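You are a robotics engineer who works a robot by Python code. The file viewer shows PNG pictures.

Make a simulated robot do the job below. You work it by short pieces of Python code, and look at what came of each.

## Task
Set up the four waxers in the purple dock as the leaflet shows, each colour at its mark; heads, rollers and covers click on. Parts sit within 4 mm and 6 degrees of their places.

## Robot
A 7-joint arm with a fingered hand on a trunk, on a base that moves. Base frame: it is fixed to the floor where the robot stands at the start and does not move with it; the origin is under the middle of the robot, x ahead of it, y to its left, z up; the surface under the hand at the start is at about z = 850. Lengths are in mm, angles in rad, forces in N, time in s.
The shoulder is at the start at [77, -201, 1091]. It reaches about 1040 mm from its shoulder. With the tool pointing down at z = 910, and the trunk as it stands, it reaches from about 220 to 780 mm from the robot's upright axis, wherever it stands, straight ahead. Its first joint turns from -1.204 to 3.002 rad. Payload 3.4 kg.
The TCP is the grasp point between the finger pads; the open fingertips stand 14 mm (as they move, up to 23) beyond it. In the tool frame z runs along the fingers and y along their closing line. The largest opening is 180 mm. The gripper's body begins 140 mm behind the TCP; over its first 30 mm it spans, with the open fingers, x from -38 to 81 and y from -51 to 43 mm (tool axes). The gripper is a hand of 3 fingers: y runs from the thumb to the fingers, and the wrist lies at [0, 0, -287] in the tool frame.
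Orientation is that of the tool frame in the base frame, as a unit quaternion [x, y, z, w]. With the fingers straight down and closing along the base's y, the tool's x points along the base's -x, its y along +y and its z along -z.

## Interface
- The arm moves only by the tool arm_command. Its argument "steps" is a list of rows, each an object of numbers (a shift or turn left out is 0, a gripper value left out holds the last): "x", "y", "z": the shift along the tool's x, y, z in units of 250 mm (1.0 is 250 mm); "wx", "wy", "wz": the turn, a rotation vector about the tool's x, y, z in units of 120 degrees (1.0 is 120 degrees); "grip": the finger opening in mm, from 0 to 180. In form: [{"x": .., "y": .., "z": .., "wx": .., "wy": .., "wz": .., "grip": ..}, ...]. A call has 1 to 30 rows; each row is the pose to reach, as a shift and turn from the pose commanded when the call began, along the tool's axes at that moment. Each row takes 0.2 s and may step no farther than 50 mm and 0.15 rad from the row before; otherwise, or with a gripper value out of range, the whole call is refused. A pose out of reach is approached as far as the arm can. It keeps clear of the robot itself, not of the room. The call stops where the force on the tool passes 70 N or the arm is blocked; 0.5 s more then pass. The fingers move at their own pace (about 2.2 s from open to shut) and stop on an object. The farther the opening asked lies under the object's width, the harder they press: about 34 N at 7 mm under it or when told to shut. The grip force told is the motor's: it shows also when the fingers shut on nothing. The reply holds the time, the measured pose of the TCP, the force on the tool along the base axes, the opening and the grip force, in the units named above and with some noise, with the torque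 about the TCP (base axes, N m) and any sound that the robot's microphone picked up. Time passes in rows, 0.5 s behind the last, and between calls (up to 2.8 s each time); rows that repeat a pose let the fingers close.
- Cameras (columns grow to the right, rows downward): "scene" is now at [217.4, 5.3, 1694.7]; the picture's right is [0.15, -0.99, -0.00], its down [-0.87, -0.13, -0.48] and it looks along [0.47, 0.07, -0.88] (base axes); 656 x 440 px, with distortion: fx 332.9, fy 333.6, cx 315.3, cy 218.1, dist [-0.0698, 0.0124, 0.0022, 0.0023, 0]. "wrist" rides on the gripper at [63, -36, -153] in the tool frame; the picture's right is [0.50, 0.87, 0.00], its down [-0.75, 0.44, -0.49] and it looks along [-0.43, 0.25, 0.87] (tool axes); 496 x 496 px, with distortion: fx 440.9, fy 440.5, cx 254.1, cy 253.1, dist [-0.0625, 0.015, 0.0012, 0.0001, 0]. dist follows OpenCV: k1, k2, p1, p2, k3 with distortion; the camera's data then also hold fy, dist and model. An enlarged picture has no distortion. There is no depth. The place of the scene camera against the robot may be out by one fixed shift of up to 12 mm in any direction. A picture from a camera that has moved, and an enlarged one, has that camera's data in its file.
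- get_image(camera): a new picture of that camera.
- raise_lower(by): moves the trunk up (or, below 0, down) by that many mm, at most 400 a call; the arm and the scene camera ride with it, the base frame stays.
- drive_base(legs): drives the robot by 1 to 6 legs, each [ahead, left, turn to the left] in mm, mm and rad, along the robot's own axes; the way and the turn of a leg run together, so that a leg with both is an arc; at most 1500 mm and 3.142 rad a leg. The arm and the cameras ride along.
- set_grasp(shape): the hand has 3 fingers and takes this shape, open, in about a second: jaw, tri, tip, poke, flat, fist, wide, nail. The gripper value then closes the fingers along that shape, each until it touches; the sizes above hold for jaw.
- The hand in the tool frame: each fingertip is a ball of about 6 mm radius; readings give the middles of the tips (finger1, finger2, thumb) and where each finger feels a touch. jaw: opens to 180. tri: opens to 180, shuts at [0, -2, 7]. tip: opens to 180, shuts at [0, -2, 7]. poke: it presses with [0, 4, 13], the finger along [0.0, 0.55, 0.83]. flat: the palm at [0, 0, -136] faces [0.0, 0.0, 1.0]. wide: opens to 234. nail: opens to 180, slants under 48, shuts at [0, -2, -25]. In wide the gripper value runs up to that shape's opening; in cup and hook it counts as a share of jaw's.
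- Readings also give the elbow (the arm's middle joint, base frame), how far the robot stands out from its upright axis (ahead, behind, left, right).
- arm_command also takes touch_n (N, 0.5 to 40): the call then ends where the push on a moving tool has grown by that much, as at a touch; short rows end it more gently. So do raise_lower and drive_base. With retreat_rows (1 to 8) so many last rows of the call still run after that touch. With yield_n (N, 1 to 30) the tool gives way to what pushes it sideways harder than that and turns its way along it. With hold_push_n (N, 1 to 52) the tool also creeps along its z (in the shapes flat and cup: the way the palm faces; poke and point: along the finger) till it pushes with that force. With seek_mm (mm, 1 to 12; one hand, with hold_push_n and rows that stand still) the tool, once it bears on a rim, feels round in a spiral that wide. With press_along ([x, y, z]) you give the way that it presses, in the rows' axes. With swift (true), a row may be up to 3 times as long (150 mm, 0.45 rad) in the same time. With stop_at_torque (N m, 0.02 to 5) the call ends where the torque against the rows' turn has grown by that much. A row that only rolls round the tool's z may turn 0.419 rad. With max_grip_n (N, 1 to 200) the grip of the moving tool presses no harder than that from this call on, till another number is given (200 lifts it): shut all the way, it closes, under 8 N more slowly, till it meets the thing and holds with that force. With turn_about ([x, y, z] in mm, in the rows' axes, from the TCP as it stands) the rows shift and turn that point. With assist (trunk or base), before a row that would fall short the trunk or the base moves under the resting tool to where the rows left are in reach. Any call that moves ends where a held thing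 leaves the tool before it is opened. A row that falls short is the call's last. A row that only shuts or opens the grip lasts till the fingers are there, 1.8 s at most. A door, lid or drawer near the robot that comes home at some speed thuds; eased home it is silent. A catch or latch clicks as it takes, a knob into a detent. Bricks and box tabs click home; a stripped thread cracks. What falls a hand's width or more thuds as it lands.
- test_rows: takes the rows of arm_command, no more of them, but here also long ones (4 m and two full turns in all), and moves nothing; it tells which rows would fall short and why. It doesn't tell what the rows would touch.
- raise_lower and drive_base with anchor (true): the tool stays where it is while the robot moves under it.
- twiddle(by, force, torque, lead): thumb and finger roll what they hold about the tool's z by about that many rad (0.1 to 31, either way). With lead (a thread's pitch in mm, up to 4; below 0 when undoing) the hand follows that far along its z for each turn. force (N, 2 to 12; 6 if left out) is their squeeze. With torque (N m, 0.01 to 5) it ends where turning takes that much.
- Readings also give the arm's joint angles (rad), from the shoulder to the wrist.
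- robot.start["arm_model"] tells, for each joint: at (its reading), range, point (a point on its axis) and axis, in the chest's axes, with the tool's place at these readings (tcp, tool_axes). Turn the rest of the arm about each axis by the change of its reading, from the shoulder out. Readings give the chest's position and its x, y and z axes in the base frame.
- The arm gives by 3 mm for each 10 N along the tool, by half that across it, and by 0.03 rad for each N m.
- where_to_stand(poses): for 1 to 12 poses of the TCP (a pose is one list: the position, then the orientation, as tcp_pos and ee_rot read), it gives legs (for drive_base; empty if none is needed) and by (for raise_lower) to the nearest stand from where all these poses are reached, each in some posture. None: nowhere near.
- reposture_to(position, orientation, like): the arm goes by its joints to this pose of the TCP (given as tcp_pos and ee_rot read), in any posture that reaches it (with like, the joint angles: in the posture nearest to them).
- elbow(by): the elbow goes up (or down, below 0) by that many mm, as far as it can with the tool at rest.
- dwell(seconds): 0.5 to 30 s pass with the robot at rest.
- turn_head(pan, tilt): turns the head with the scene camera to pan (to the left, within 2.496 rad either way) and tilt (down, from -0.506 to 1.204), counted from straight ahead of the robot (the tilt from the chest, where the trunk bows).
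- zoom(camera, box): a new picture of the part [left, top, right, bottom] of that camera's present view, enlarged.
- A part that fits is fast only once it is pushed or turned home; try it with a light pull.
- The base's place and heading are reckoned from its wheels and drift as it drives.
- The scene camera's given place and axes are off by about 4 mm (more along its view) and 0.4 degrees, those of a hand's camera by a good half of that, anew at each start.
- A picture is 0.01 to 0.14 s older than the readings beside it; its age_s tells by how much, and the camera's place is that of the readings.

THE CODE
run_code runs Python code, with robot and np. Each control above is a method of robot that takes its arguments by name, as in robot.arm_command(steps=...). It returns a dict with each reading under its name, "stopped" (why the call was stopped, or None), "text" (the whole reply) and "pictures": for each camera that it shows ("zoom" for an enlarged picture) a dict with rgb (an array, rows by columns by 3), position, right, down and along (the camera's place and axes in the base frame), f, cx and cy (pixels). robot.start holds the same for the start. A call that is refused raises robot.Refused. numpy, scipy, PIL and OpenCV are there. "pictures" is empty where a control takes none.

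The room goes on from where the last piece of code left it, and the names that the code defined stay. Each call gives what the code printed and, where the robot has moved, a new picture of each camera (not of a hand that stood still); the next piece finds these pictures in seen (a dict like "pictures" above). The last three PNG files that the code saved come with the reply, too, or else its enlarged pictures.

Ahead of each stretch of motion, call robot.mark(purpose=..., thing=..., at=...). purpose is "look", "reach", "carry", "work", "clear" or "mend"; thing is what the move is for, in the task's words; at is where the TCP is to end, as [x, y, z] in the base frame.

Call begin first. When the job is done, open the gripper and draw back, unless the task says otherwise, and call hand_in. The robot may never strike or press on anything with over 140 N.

Request:
begin()

```text
The code runs in /workdir/runs/start0.
time_s: 0.0
tcp_pos: [475.9, -42.0, 1175.4]
ee_rot: [0.0, 1.0, 0.0, -0.001]
force: [-0.3, 0.0, -0.7]
ft_torque: [-0.04, 0.01, 0.02]
grip_width: 179.9
gripper_force: 0.0
shape: jaw
fingertips: [[83.0, 48.2, 7.3], [-82.6, 48.4, 7.4], [0.0, -95.6, 6.9]]
joint angles: [2.37, 0.449, -1.443, 1.417, -1.049, 2.009, 2.695]
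elbow: [370.8, -341.1, 1301.0]
trunk travel left (down, up): [-200.0, 342.0]
robot x, y, heading: [0.2, 0.1, -0.002]
stands out: [590.0, 256.0, 239.0, 420.0]
chest position: [62.1, -3.2, 1093.9]
chest axes: [[0.9808, 0.0006, -0.195], [0.0, 1.0, 0.0031], [0.195, -0.003, 0.9808]]
head pan, tilt: [0.148, 1.068]
at 0 s; pictures: scene, wrist
```

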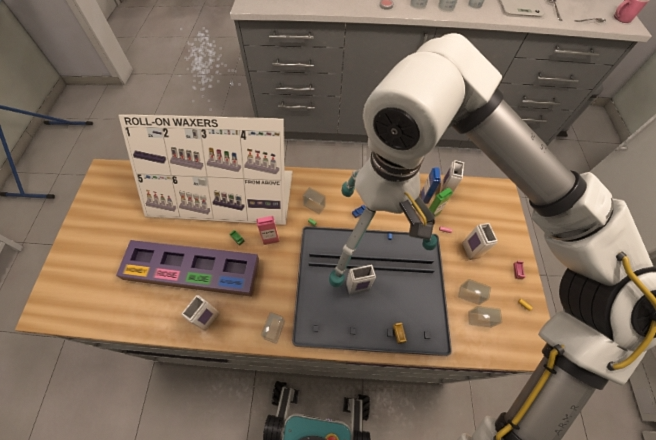

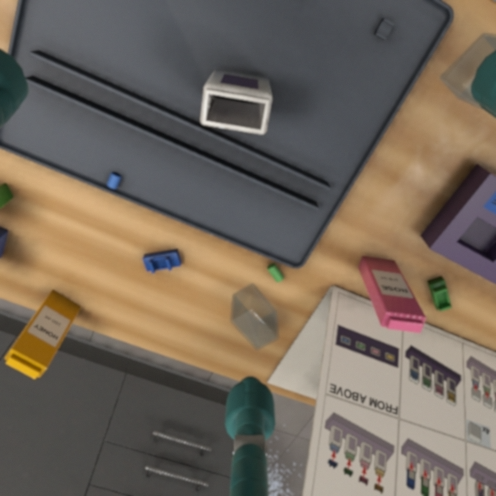

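```python
from PIL import Image
import cv2, json
print(robot.start.keys())
print(robot.start['arm_model'])
def save(p,name,scale=1):
    im=Image.fromarray(np.asarray(p['rgb']).astype(np.uint8))
    if scale!=1: im=im.resize((int(im.width*scale),int(im.height*scale)),Image.LANCZOS)
    im.save(name)
r=robot.zoom(camera='scene',box=[112,108,298,232])
z=r['pictures']['zoom']
print({k:v for k,v in z.items() if k!='rgb'}, z['rgb'].shape)
print({k:v for k,v in robot.start['pictures']['scene'].items() if k!='rgb'})
print({k:v for k,v in robot.start['pictures']['wrist'].items() if k!='rgb'})
save(z,'leaf.png',2)
```

```text
dict_keys(['stopped', 'text', 'time_s', 'tcp_pos', 'ee_rot', 'force', 'ft_torque', 'grip_width', 'gripper_force', 'shape', 'fingertips', 'joint angles', 'elbow', 'trunk travel left (down, up)', 'robot x, y, heading', 'stands out', 'chest position', 'chest axes', 'head pan, tilt', 'pictures', 'arm_model'])
{'at': [2.36998, 0.44785, -1.44251, 1.41756, -1.04859, 2.00957, 2.69549], 'range': [[-1.15192, 2.96706], [-0.40143, 2.56563], [-2.56563, 2.56563], [0.03491, 2.51327], [-2.86234, 2.86234], [-2.00713, 2.00713], [-3.00197, 3.00197]], 'point': [[15.4, -122.7, 0.3], [15.3, -197.6, 0.6], [87.5, -247.4, 75.6], [262.7, -334.9, 263.4], [315.6, -259.9, 337.7], [329.4, -33.5, 444.0], [340.2, -33.8, 390.1]], 'axis': [[-0.0006, -1.0, 0.003], [0.7197, -0.0025, -0.6943], [0.6256, -0.4314, 0.65], [-0.7523, -0.1129, 0.6491], [0.2997, 0.8187, 0.4897], [-0.8837, 0.4317, -0.1808], [0.198, -0.0052, -0.9802]], 'slides': [False, False, False, False, False, False, False], 'tcp': [386.2, -35.0, 162.5], 'tool_axes': [[-0.9802, 0.0003, -0.198], [0.0013, 1.0, -0.005], [0.198, -0.0052, -0.9802]]}
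{'position': array([ 217.4,    5.3, 1694.7]), 'right': array([ 0.1473, -0.9891, -0.0037]), 'down': array([-0.8684, -0.1275, -0.4791]), 'along': array([ 0.4734,  0.0738, -0.8777]), 'f': 1123.7, 'cx': 714.3, 'cy': 391.4, 'age_s': 0.018} (444, 656, 3)
{'position': array([ 217.4,    5.3, 1694.7]), 'right': array([ 0.1473, -0.9891, -0.0037]), 'down': array([-0.8684, -0.1275, -0.4791]), 'along': array([ 0.4734,  0.0738, -0.8777]), 'f': 332.9, 'cx': 315.3, 'cy': 218.1, 'fy': 333.6, 'dist': array([-0.0698,  0.0124,  0.0022,  0.0023,  0.    ]), 'model': 'radial', 'age_s': 0.018}
{'position': array([ 414.5,  -79.7, 1327.5]), 'right': array([-0.4997,  0.8662,  0.0016]), 'down': array([0.7543, 0.4343, 0.4925]), 'along': array([ 0.4259,  0.2474, -0.8703]), 'f': 440.9, 'cx': 254.1, 'cy': 253.1, 'fy': 440.5, 'dist': array([-0.0625,  0.015 ,  0.0012,  0.0001,  0.    ]), 'model': 'radial', 'age_s': 0.039}
at 0 s; pictures: leaf.png
```

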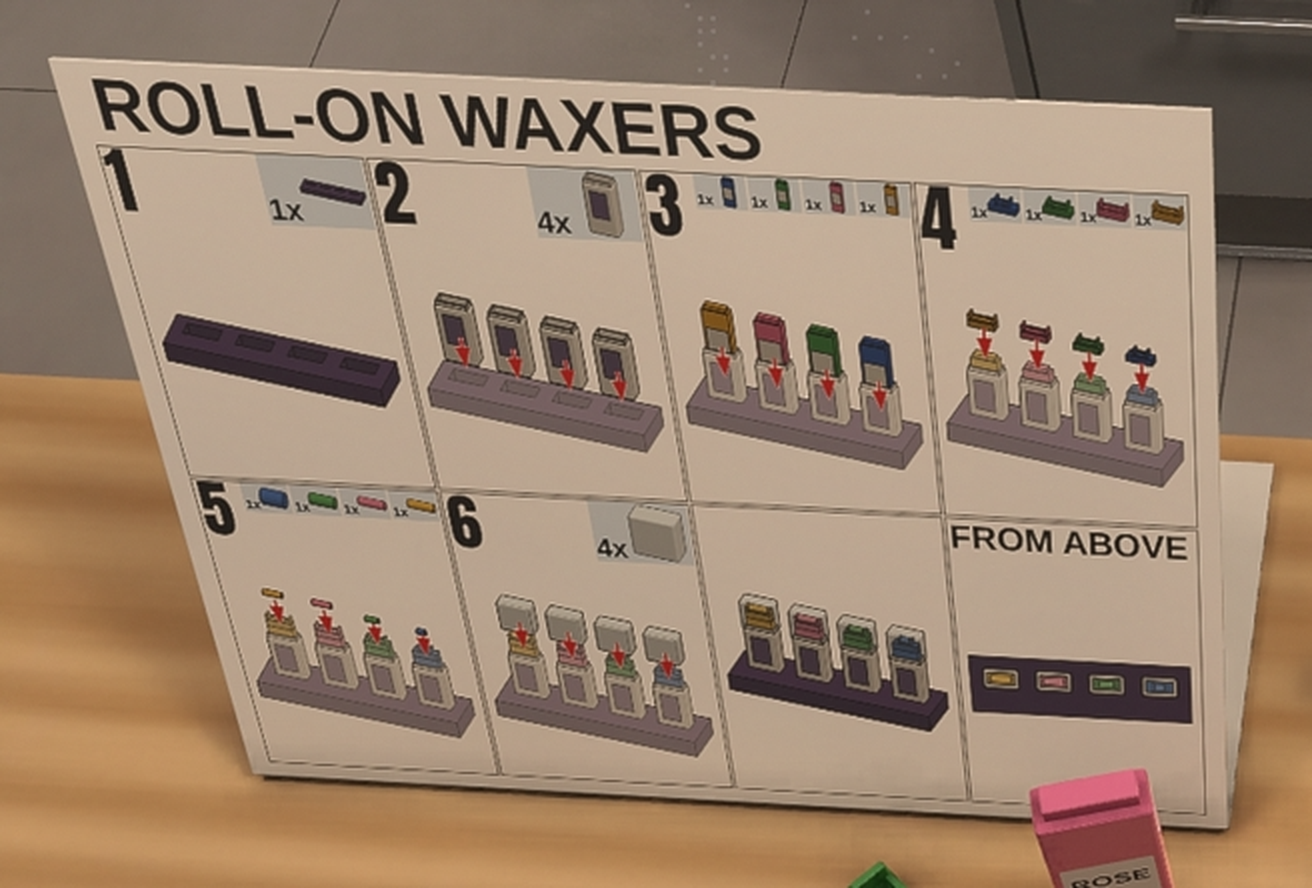

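```python
def zm(cam,box,name=None,scale=2):
    r=robot.zoom(camera=cam,box=list(box))
    z=r['pictures']['zoom']
    if name: save(z,name,scale)
    return z
zm('scene',[160,122,250,182],'a.png')
zm('scene',[205,122,295,182],'b.png')
zm('scene',[135,168,225,228],'c.png')
```

```text
at 0 s; pictures: a.png, b.png, c.png
```

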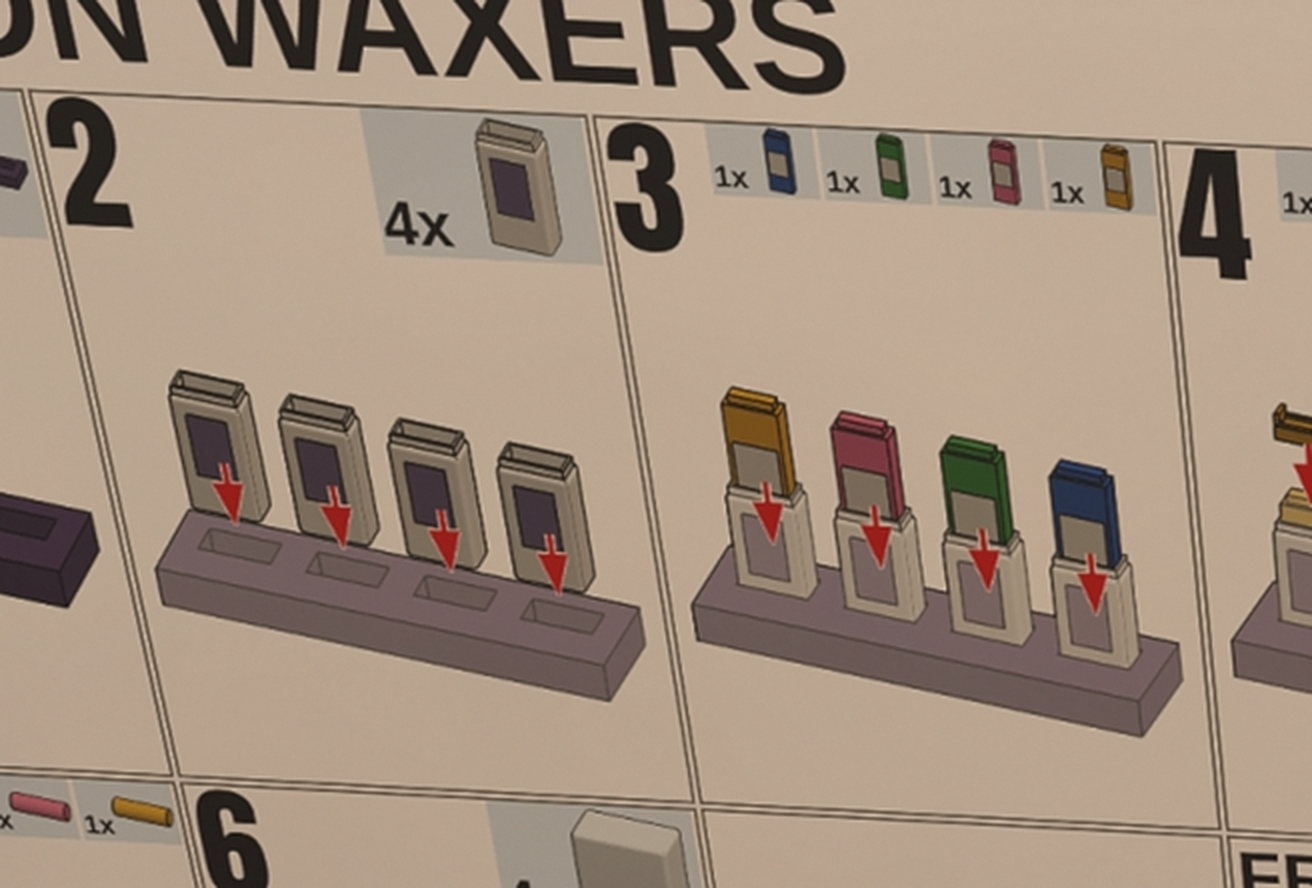

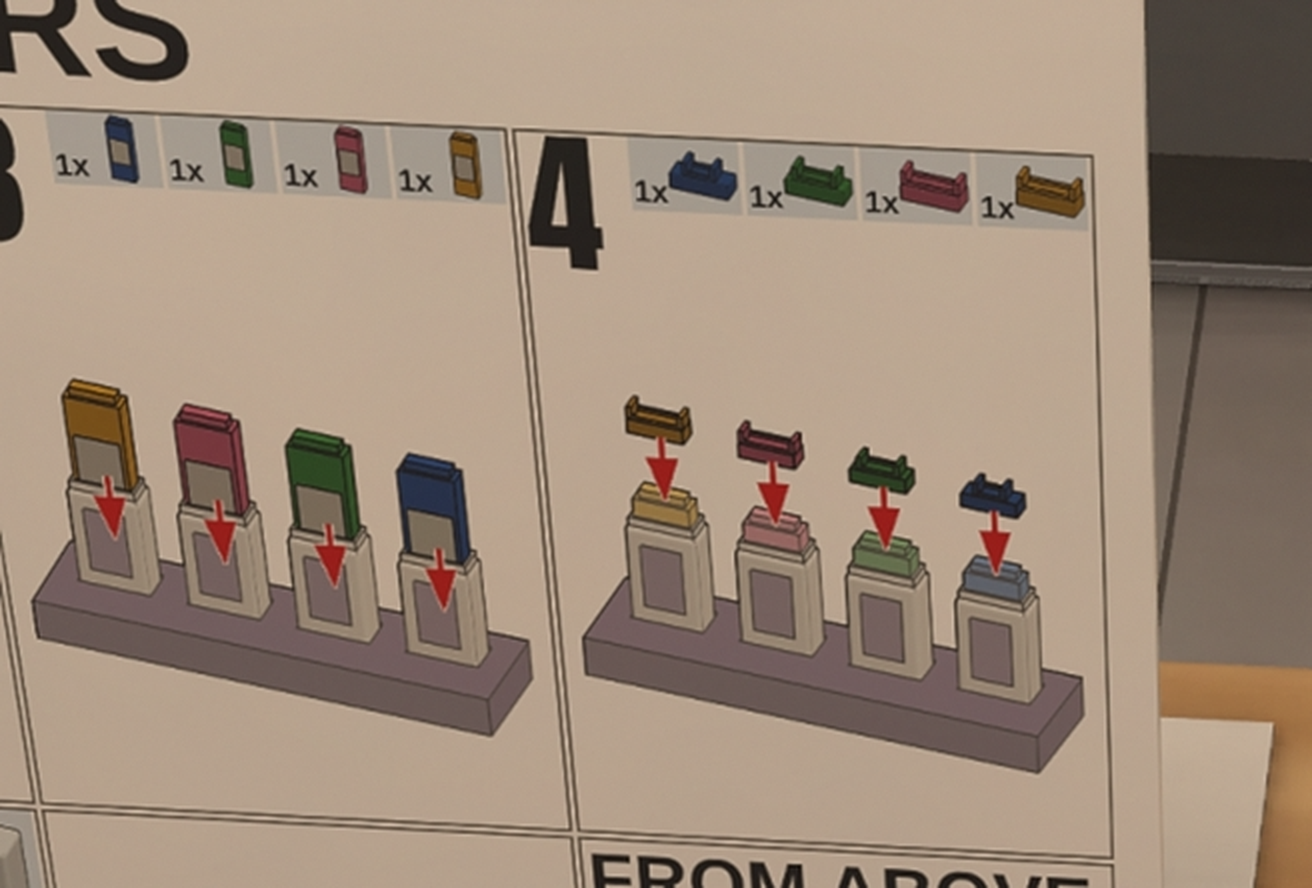

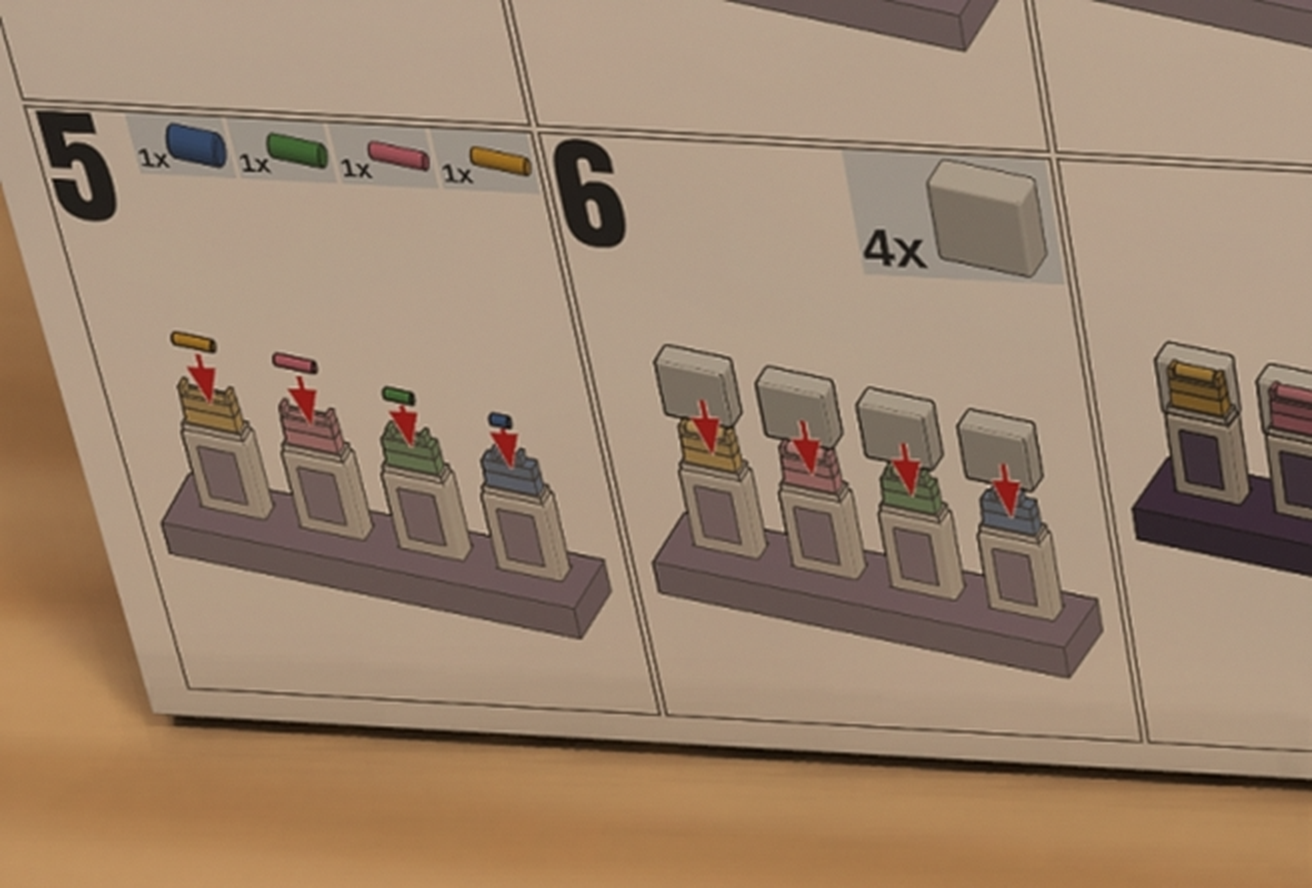

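```python
zm('scene',[205,168,295,228],'a.png')
zm('scene',[110,205,300,345],'b.png')
zm('scene',[400,150,560,340],'c.png')
```

```text
at 0 s; pictures: a.png, b.png, c.png
```

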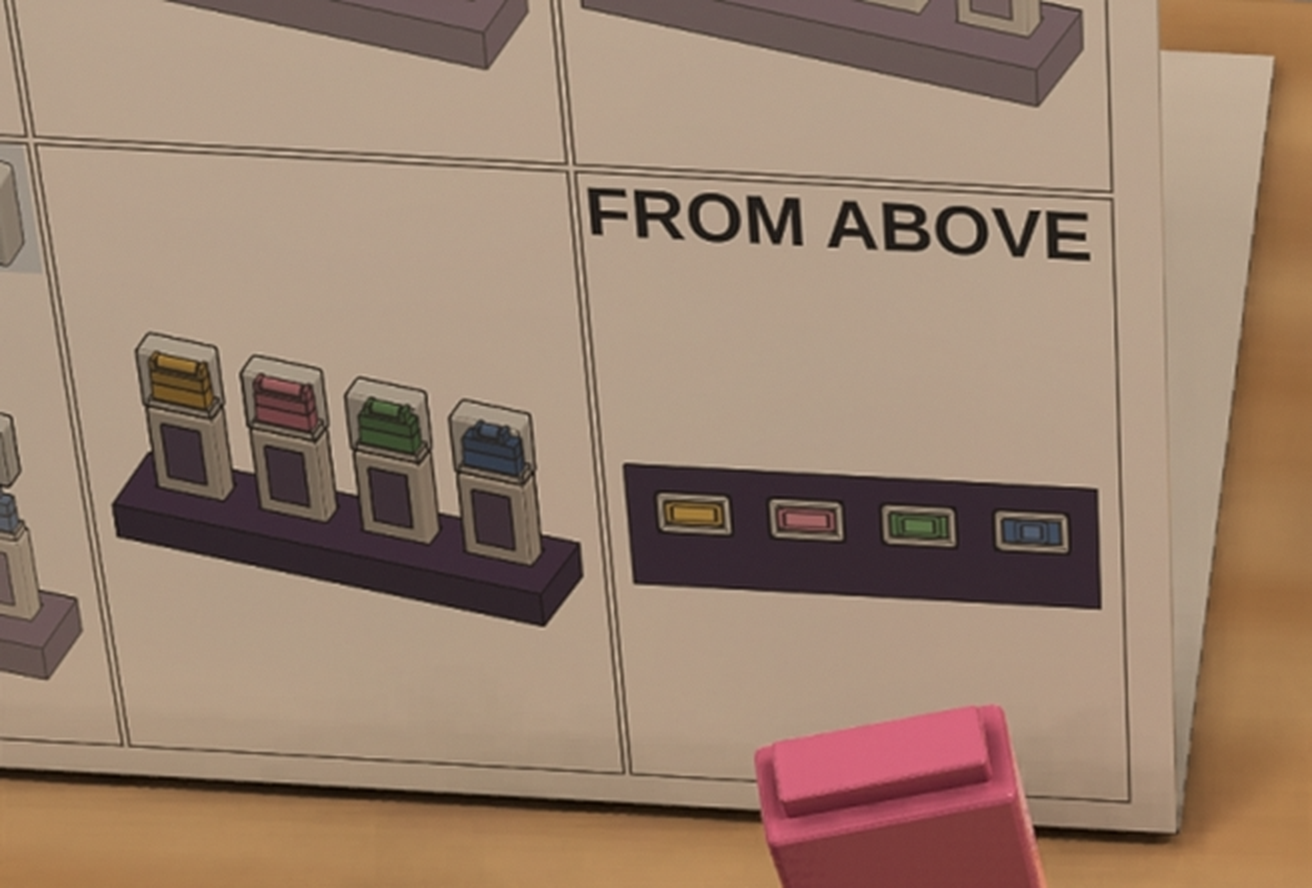

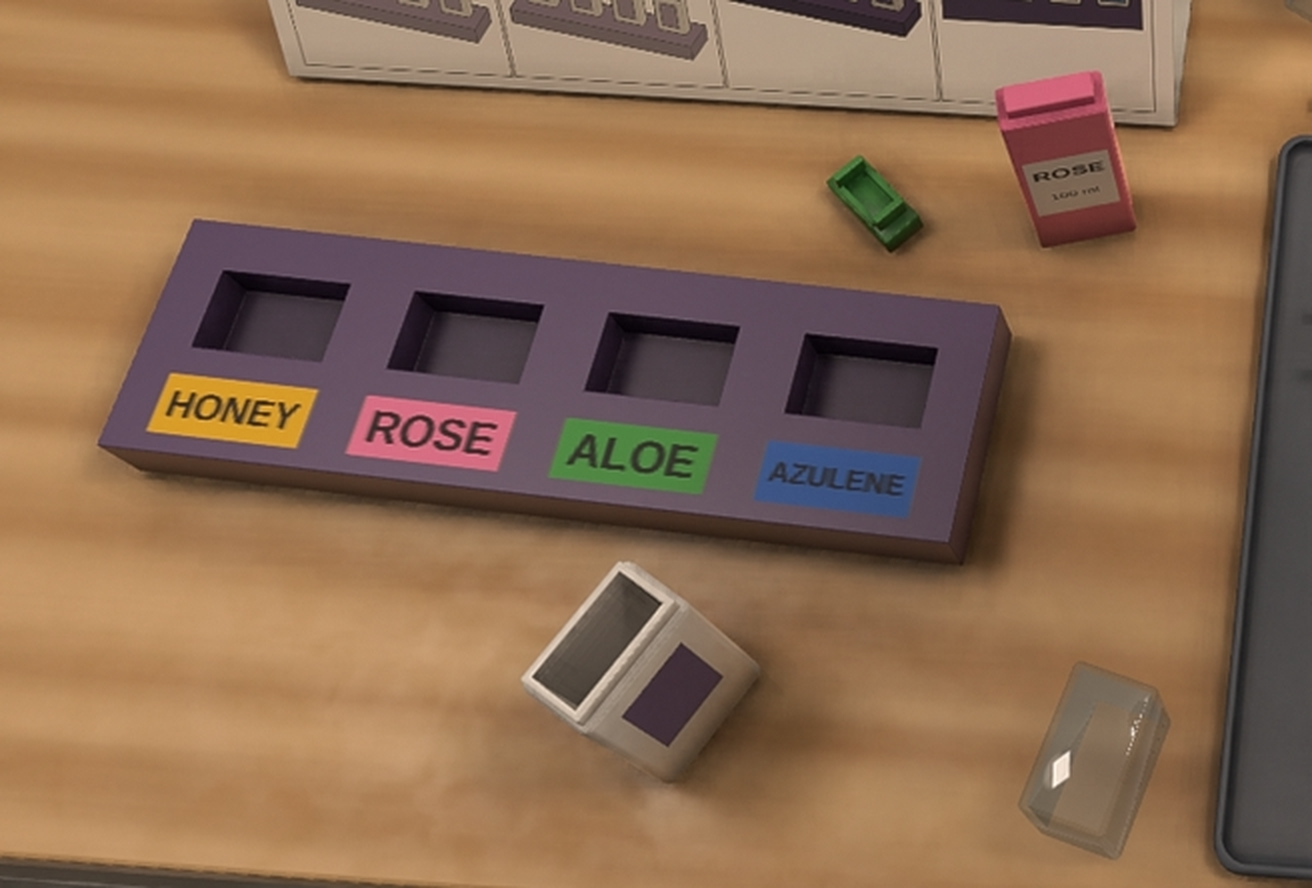

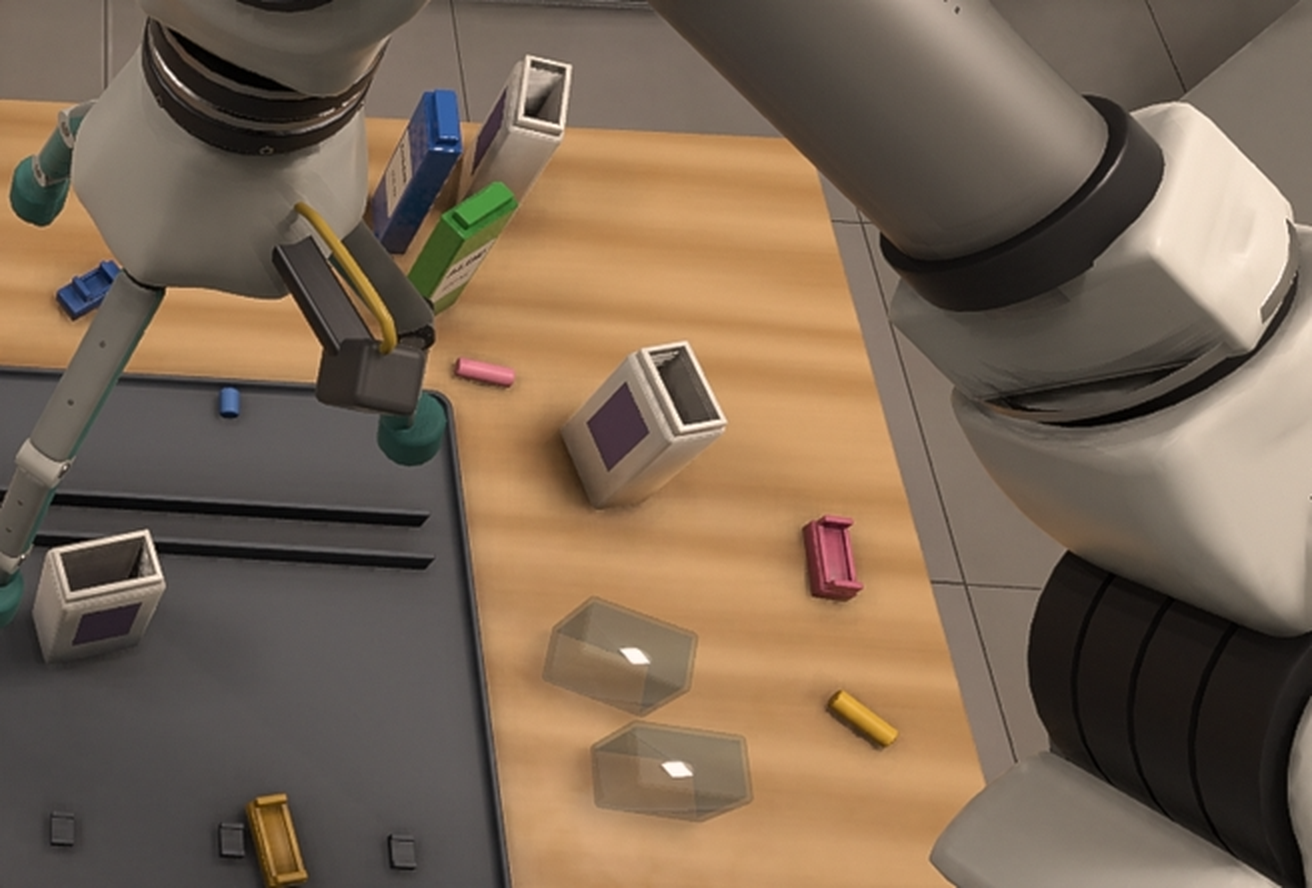

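```python
zm('scene',[280,170,470,365],'a.png')
zm('wrist',[0,150,300,400],'b.png')
zm('wrist',[250,150,496,400],'c.png')
```

```text
at 0 s; pictures: a.png, b.png, c.png
```

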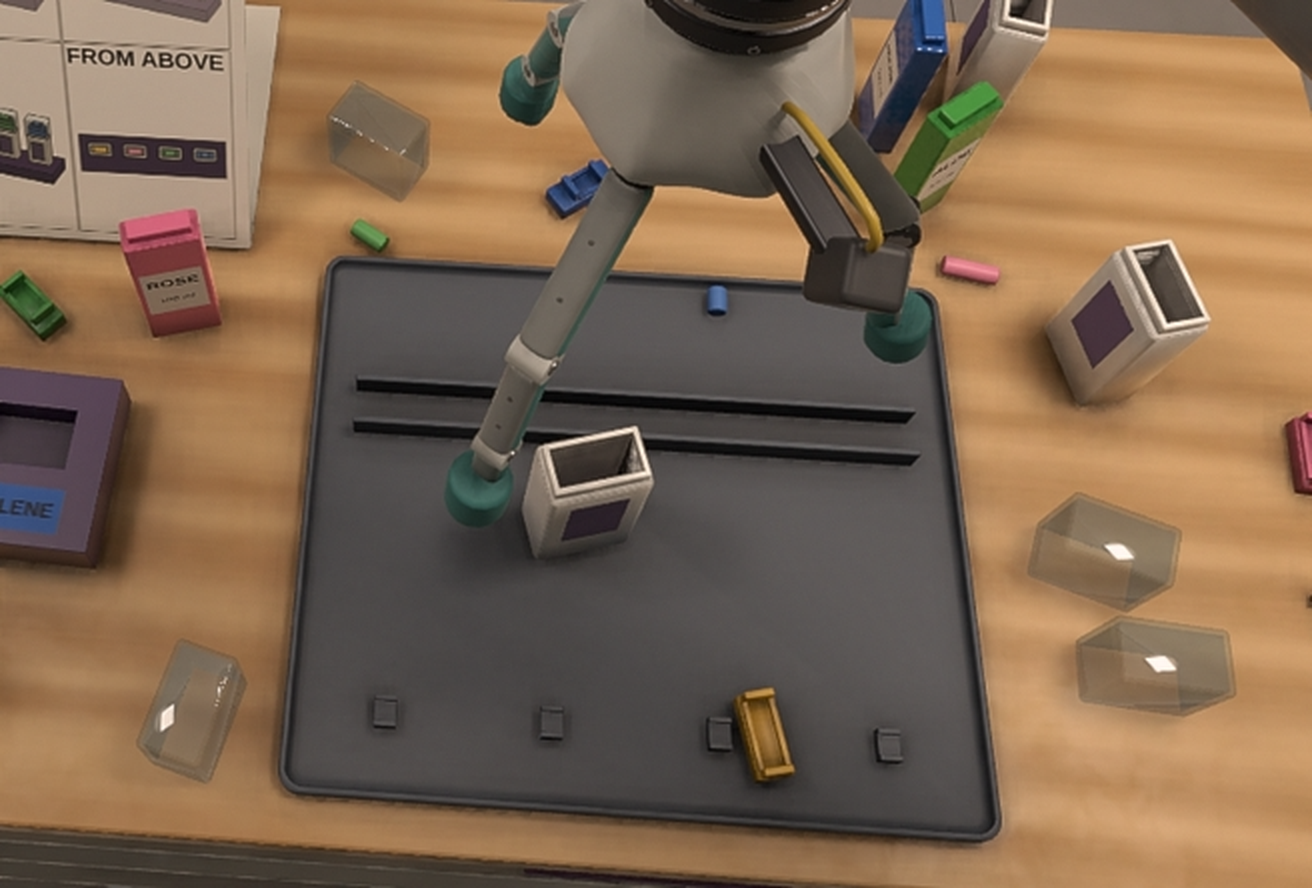

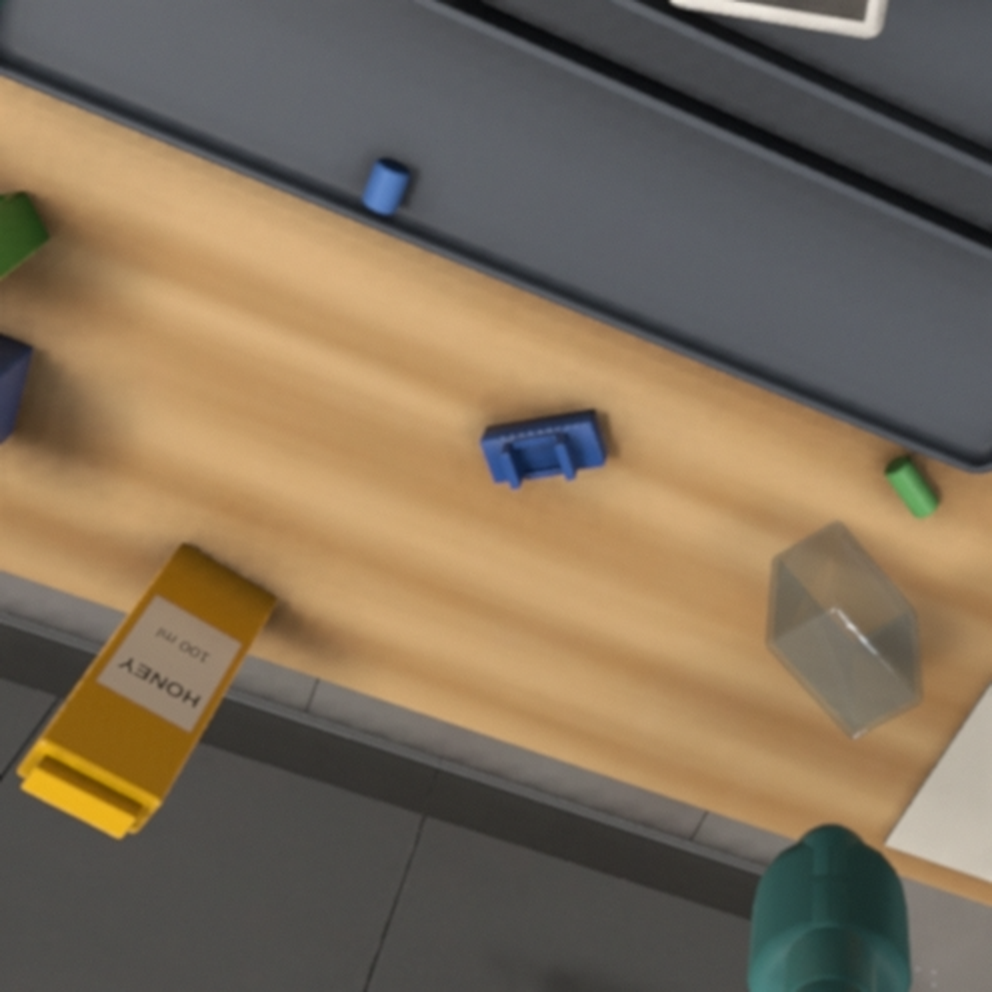

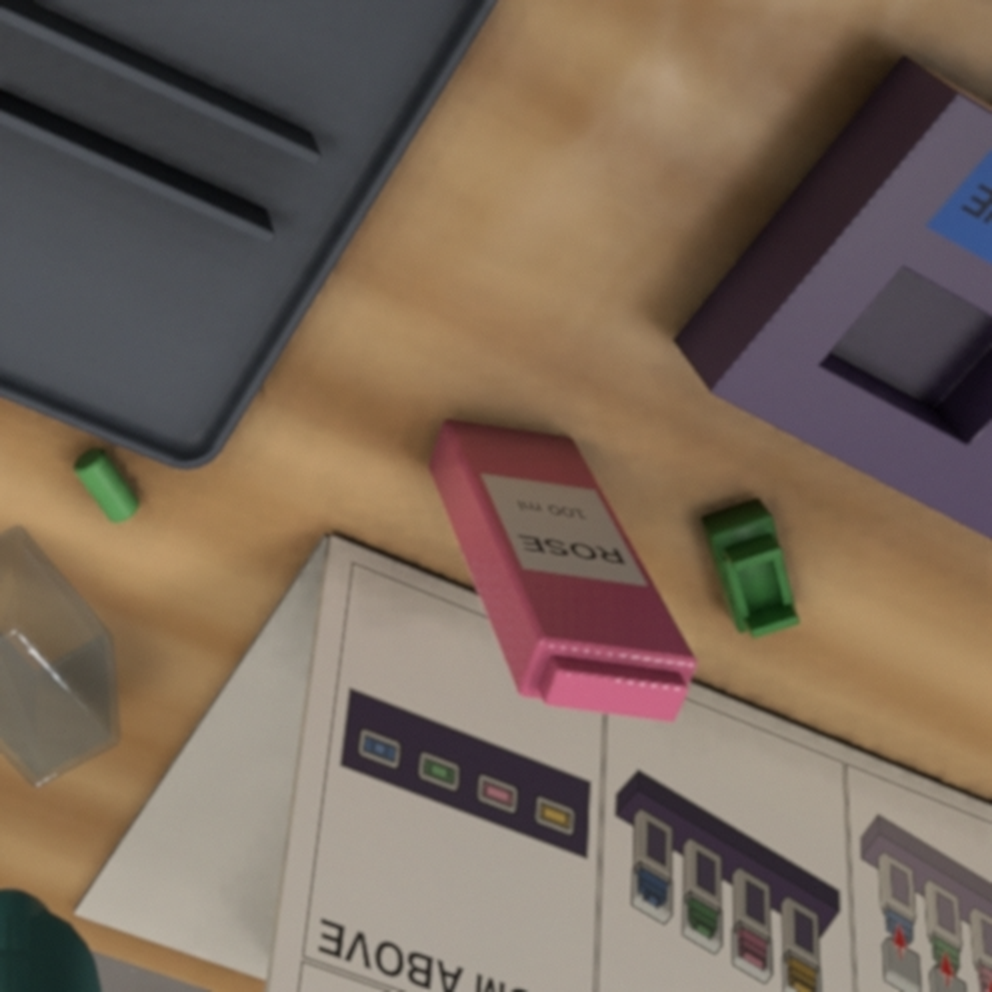

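```python
from scipy.spatial.transform import Rotation as Rot
from scipy.optimize import least_squares
np.set_printoptions(precision=2,suppress=True,linewidth=160)
def camR(p):
    R=np.array([p['right'],p['down'],p['along']],float).T
    U,_,Vt=np.linalg.svd(R); return U@Vt
def proj(P,p):
    P=np.atleast_2d(np.asarray(P,float))
    q=(P-np.asarray(p['position']))@camR(p)
    x=q[:,0]/q[:,2]; y=q[:,1]/q[:,2]
    if 'dist' in p and p.get('dist') is not None:
        k1,k2,p1,p2,k3=p['dist']; r2=x*x+y*y; d=1+k1*r2+k2*r2*r2+k3*r2**3
        x,y=x*d+2*p1*x*y+p2*(r2+2*x*x), y*d+p1*(r2+2*y*y)+2*p2*x*y
    return np.stack([p['f']*x+p['cx'],p.get('fy',p['f'])*y+p['cy']],1)
def ray(uv,p):
    uv=np.atleast_2d(np.asarray(uv,float))
    K=np.array([[p['f'],0,p['cx']],[0,p.get('fy',p['f']),p['cy']],[0,0,1]])
    d=np.asarray(p['dist'],float) if p.get('dist') is not None else np.zeros(5)
    n=cv2.undistortPoints(uv.reshape(-1,1,2),K,d).reshape(-1,2)
    v=np.c_[n,np.ones(len(n))]@camR(p).T
    return v/np.linalg.norm(v,axis=1,keepdims=True)
def onz(uv,p,z):
    v=ray(uv,p); o=np.asarray(p['position'],float)
    return o+v*((z-o[2])/v[:,2])[:,None]
def tri(obs):
    A=np.zeros((3,3)); b=np.zeros(3)
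    for uv,p in obs:
        v=ray(uv,p)[0]; M=np.eye(3)-np.outer(v,v); A+=M; b+=M@np.asarray(p['position'])
    X=np.linalg.solve(A,b)
    return X,[float(np.linalg.norm(np.cross(X-p['position'],ray(uv,p)[0]))) for uv,p in obs]
S0=robot.start['pictures']['scene']; W0=robot.start['pictures']['wrist']
def zat(cam,u,v,half=None):
    if cam=='scene':
        hw,hh=(54,36) if half is None else (half,half*2//3); Wd,Ht=656,440
    else:
        hw=hh=41 if half is None else half; Wd,Ht=496,496
    u=int(round(min(max(u,hw),Wd-hw))); v=int(round(min(max(v,hh),Ht-hh)))
    return robot.zoom(camera=cam,box=[u-hw,v-hh,u+hw,v+hh])['pictures']['zoom']
def show(p,name,crop=None,scale=2,pts=None,lines=None,grid=50,gain=1.0):
    im=np.clip(np.asarray(p['rgb']).astype(float)*gain,0,255).astype(np.uint8)
    x0,y0,x1,y1=crop if crop is not None else (0,0,im.shape[1],im.shape[0])
    x0=max(0,int(x0));y0=max(0,int(y0));x1=min(im.shape[1],int(x1));y1=min(im.shape[0],int(y1))
    im=cv2.resize(im[y0:y1,x0:x1],None,fx=scale,fy=scale,interpolation=cv2.INTER_CUBIC)
    T=lambda q:((np.asarray(q,float)-[x0,y0]+0.5)*scale-0.5)
    if grid:
        for g in range((x0//grid+1)*grid,x1,grid):
            a=int(round(T([g,0])[0])); cv2.line(im,(a,0),(a,8),(255,255,0),1); cv2.putText(im,str(g),(a+2,20),0,0.4,(255,255,0),1)
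        for g in range((y0//grid+1)*grid,y1,grid):
            a=int(round(T([0,g])[1])); cv2.line(im,(0,a),(8,a),(255,255,0),1); cv2.putText(im,str(g),(10,a+4),0,0.4,(255,255,0),1)
    if lines is not None:
        for a,b in lines:
            a=T(a);b=T(b); cv2.line(im,tuple(np.round(a*16).astype(int).tolist()),tuple(np.round(b*16).astype(int).tolist()),(0,255,255),1,cv2.LINE_AA,4)
    if pts is not None:
        for q in pts:
            a=T(q); cv2.circle(im,tuple(np.round(a*16).astype(int).tolist()),40,(255,0,0),1,cv2.LINE_AA,4)
    if name: Image.fromarray(im).save(name)
    return im
Z={}
for k,(u,v) in dict(dockL=(160,265),dockR=(220,270),H1=(215,312),rose=(262,230),cov1=(318,205),H2=(362,280),hy=(398,332),far=(440,190),H3=(482,245),covR=(492,300),cov2=(275,327),mid=(385,228)).items():
    Z['s_'+k]=zat('scene',u,v)
for k,(u,v) in dict(H2=(237,102),rose=(395,295),dock=(455,220),cov1=(258,305),hb=(162,262),honey=(43,333),rb=(115,182),hg=(440,292),tray=(400,40)).items():
    Z['w_'+k]=zat('wrist',u,v,50)
show(Z['s_H2'],'a.png');show(Z['w_H2'],'b.png');show(Z['s_dockR'],'c.png')
print(Z['s_H2']['f'],Z['w_H2']['f'],Z['s_H2']['rgb'].shape,Z['w_H2']['rgb'].shape)
```

```text
2004.6 2126.5 (444, 656, 3) (496, 496, 3)
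at 0 s; pictures: a.png, b.png, c.png
```

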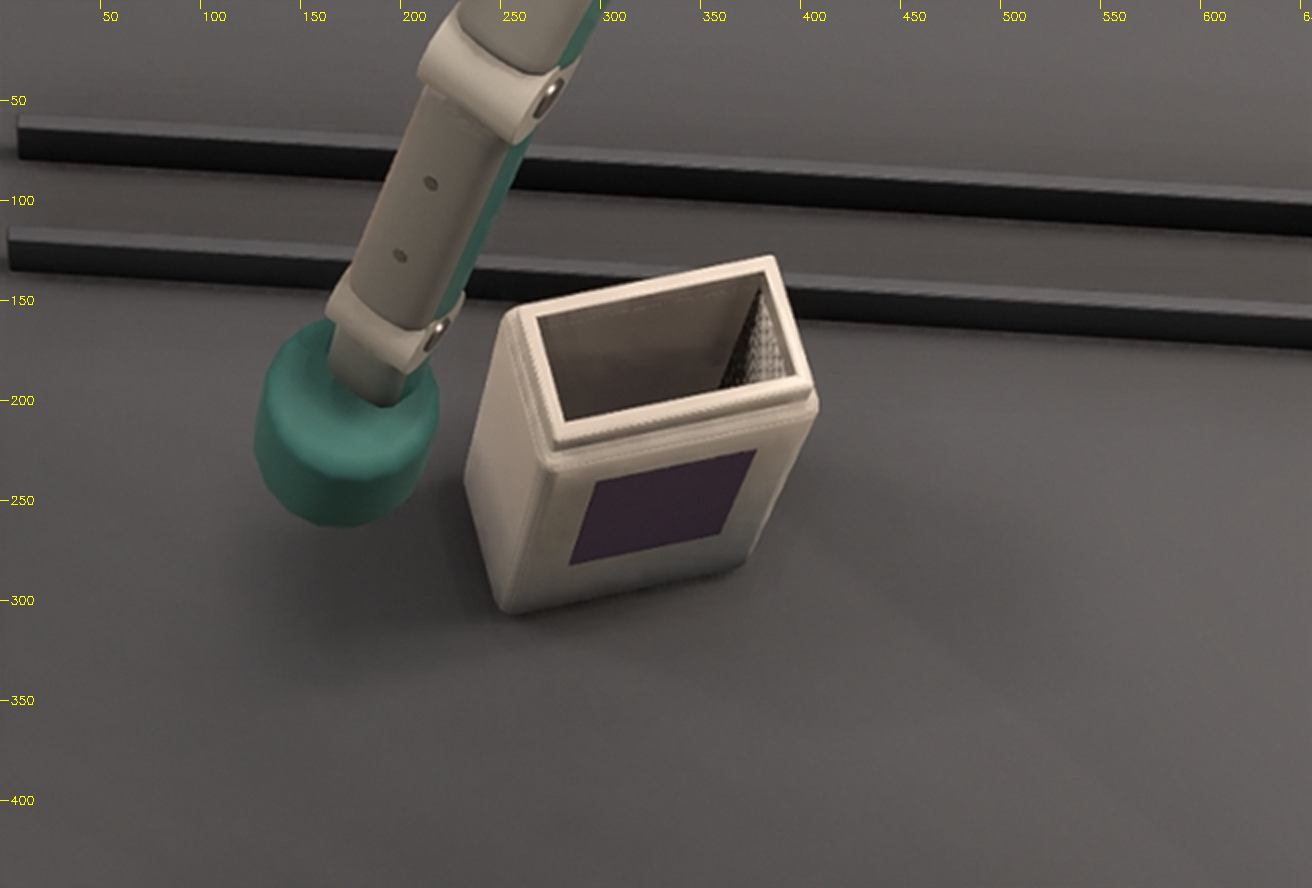

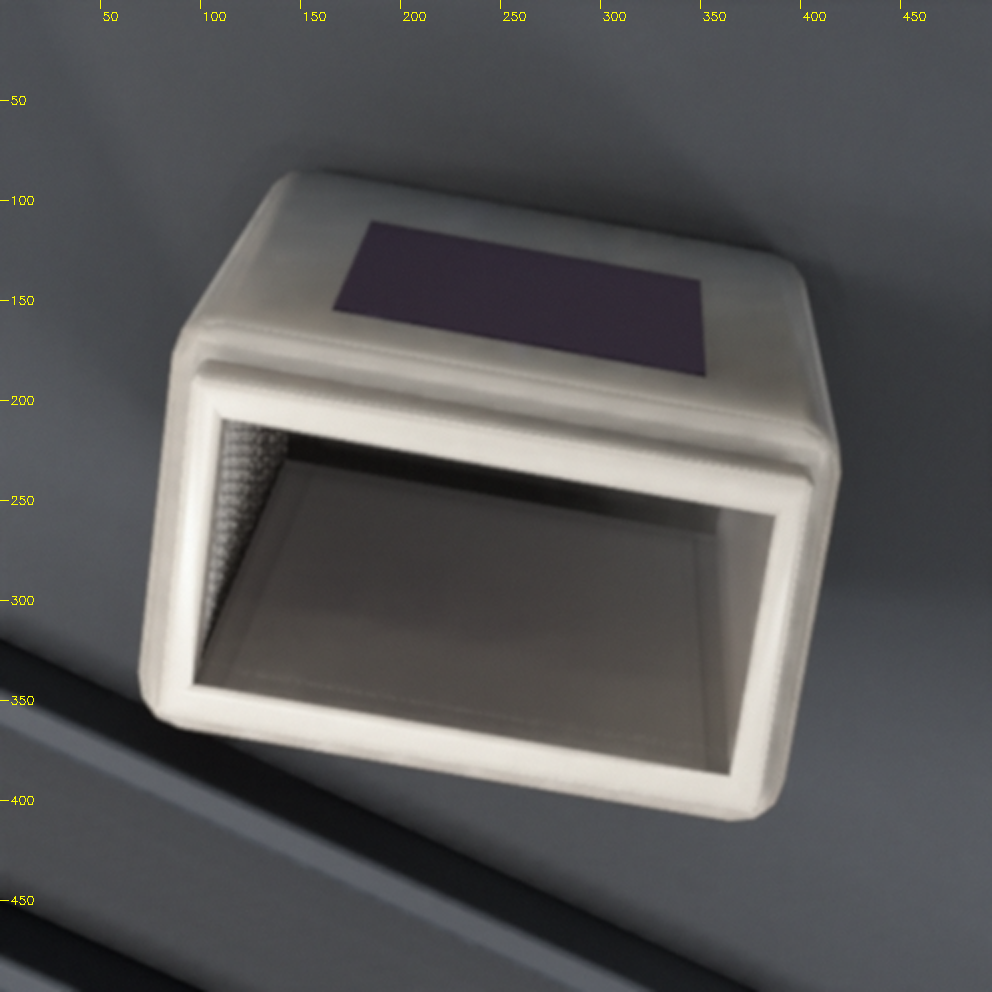

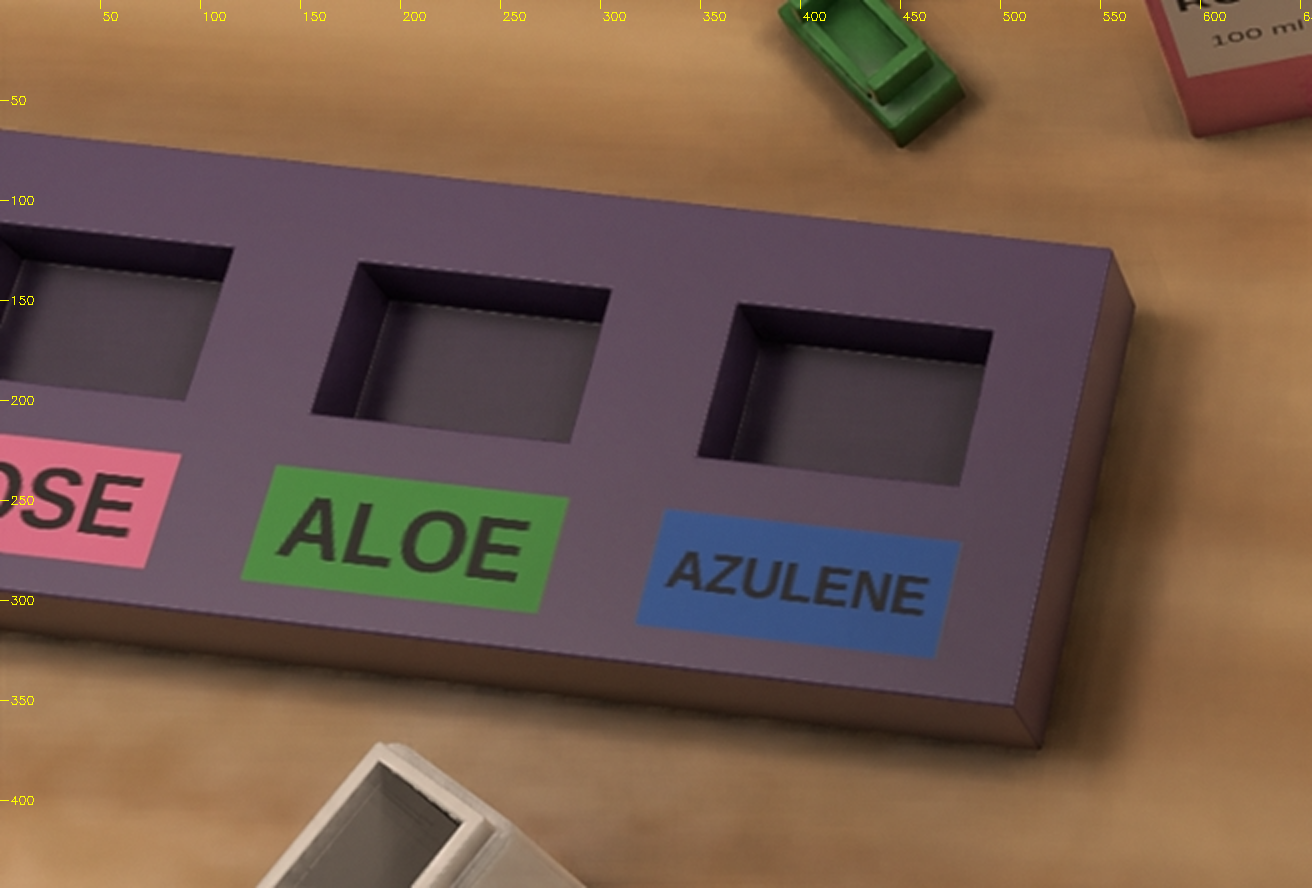

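```python
show(Z['s_dockL'],'a.png');show(Z['w_dock'],'b.png');show(Z['s_rose'],'c.png')
```

```text
at 0 s; pictures: a.png, b.png, c.png
```

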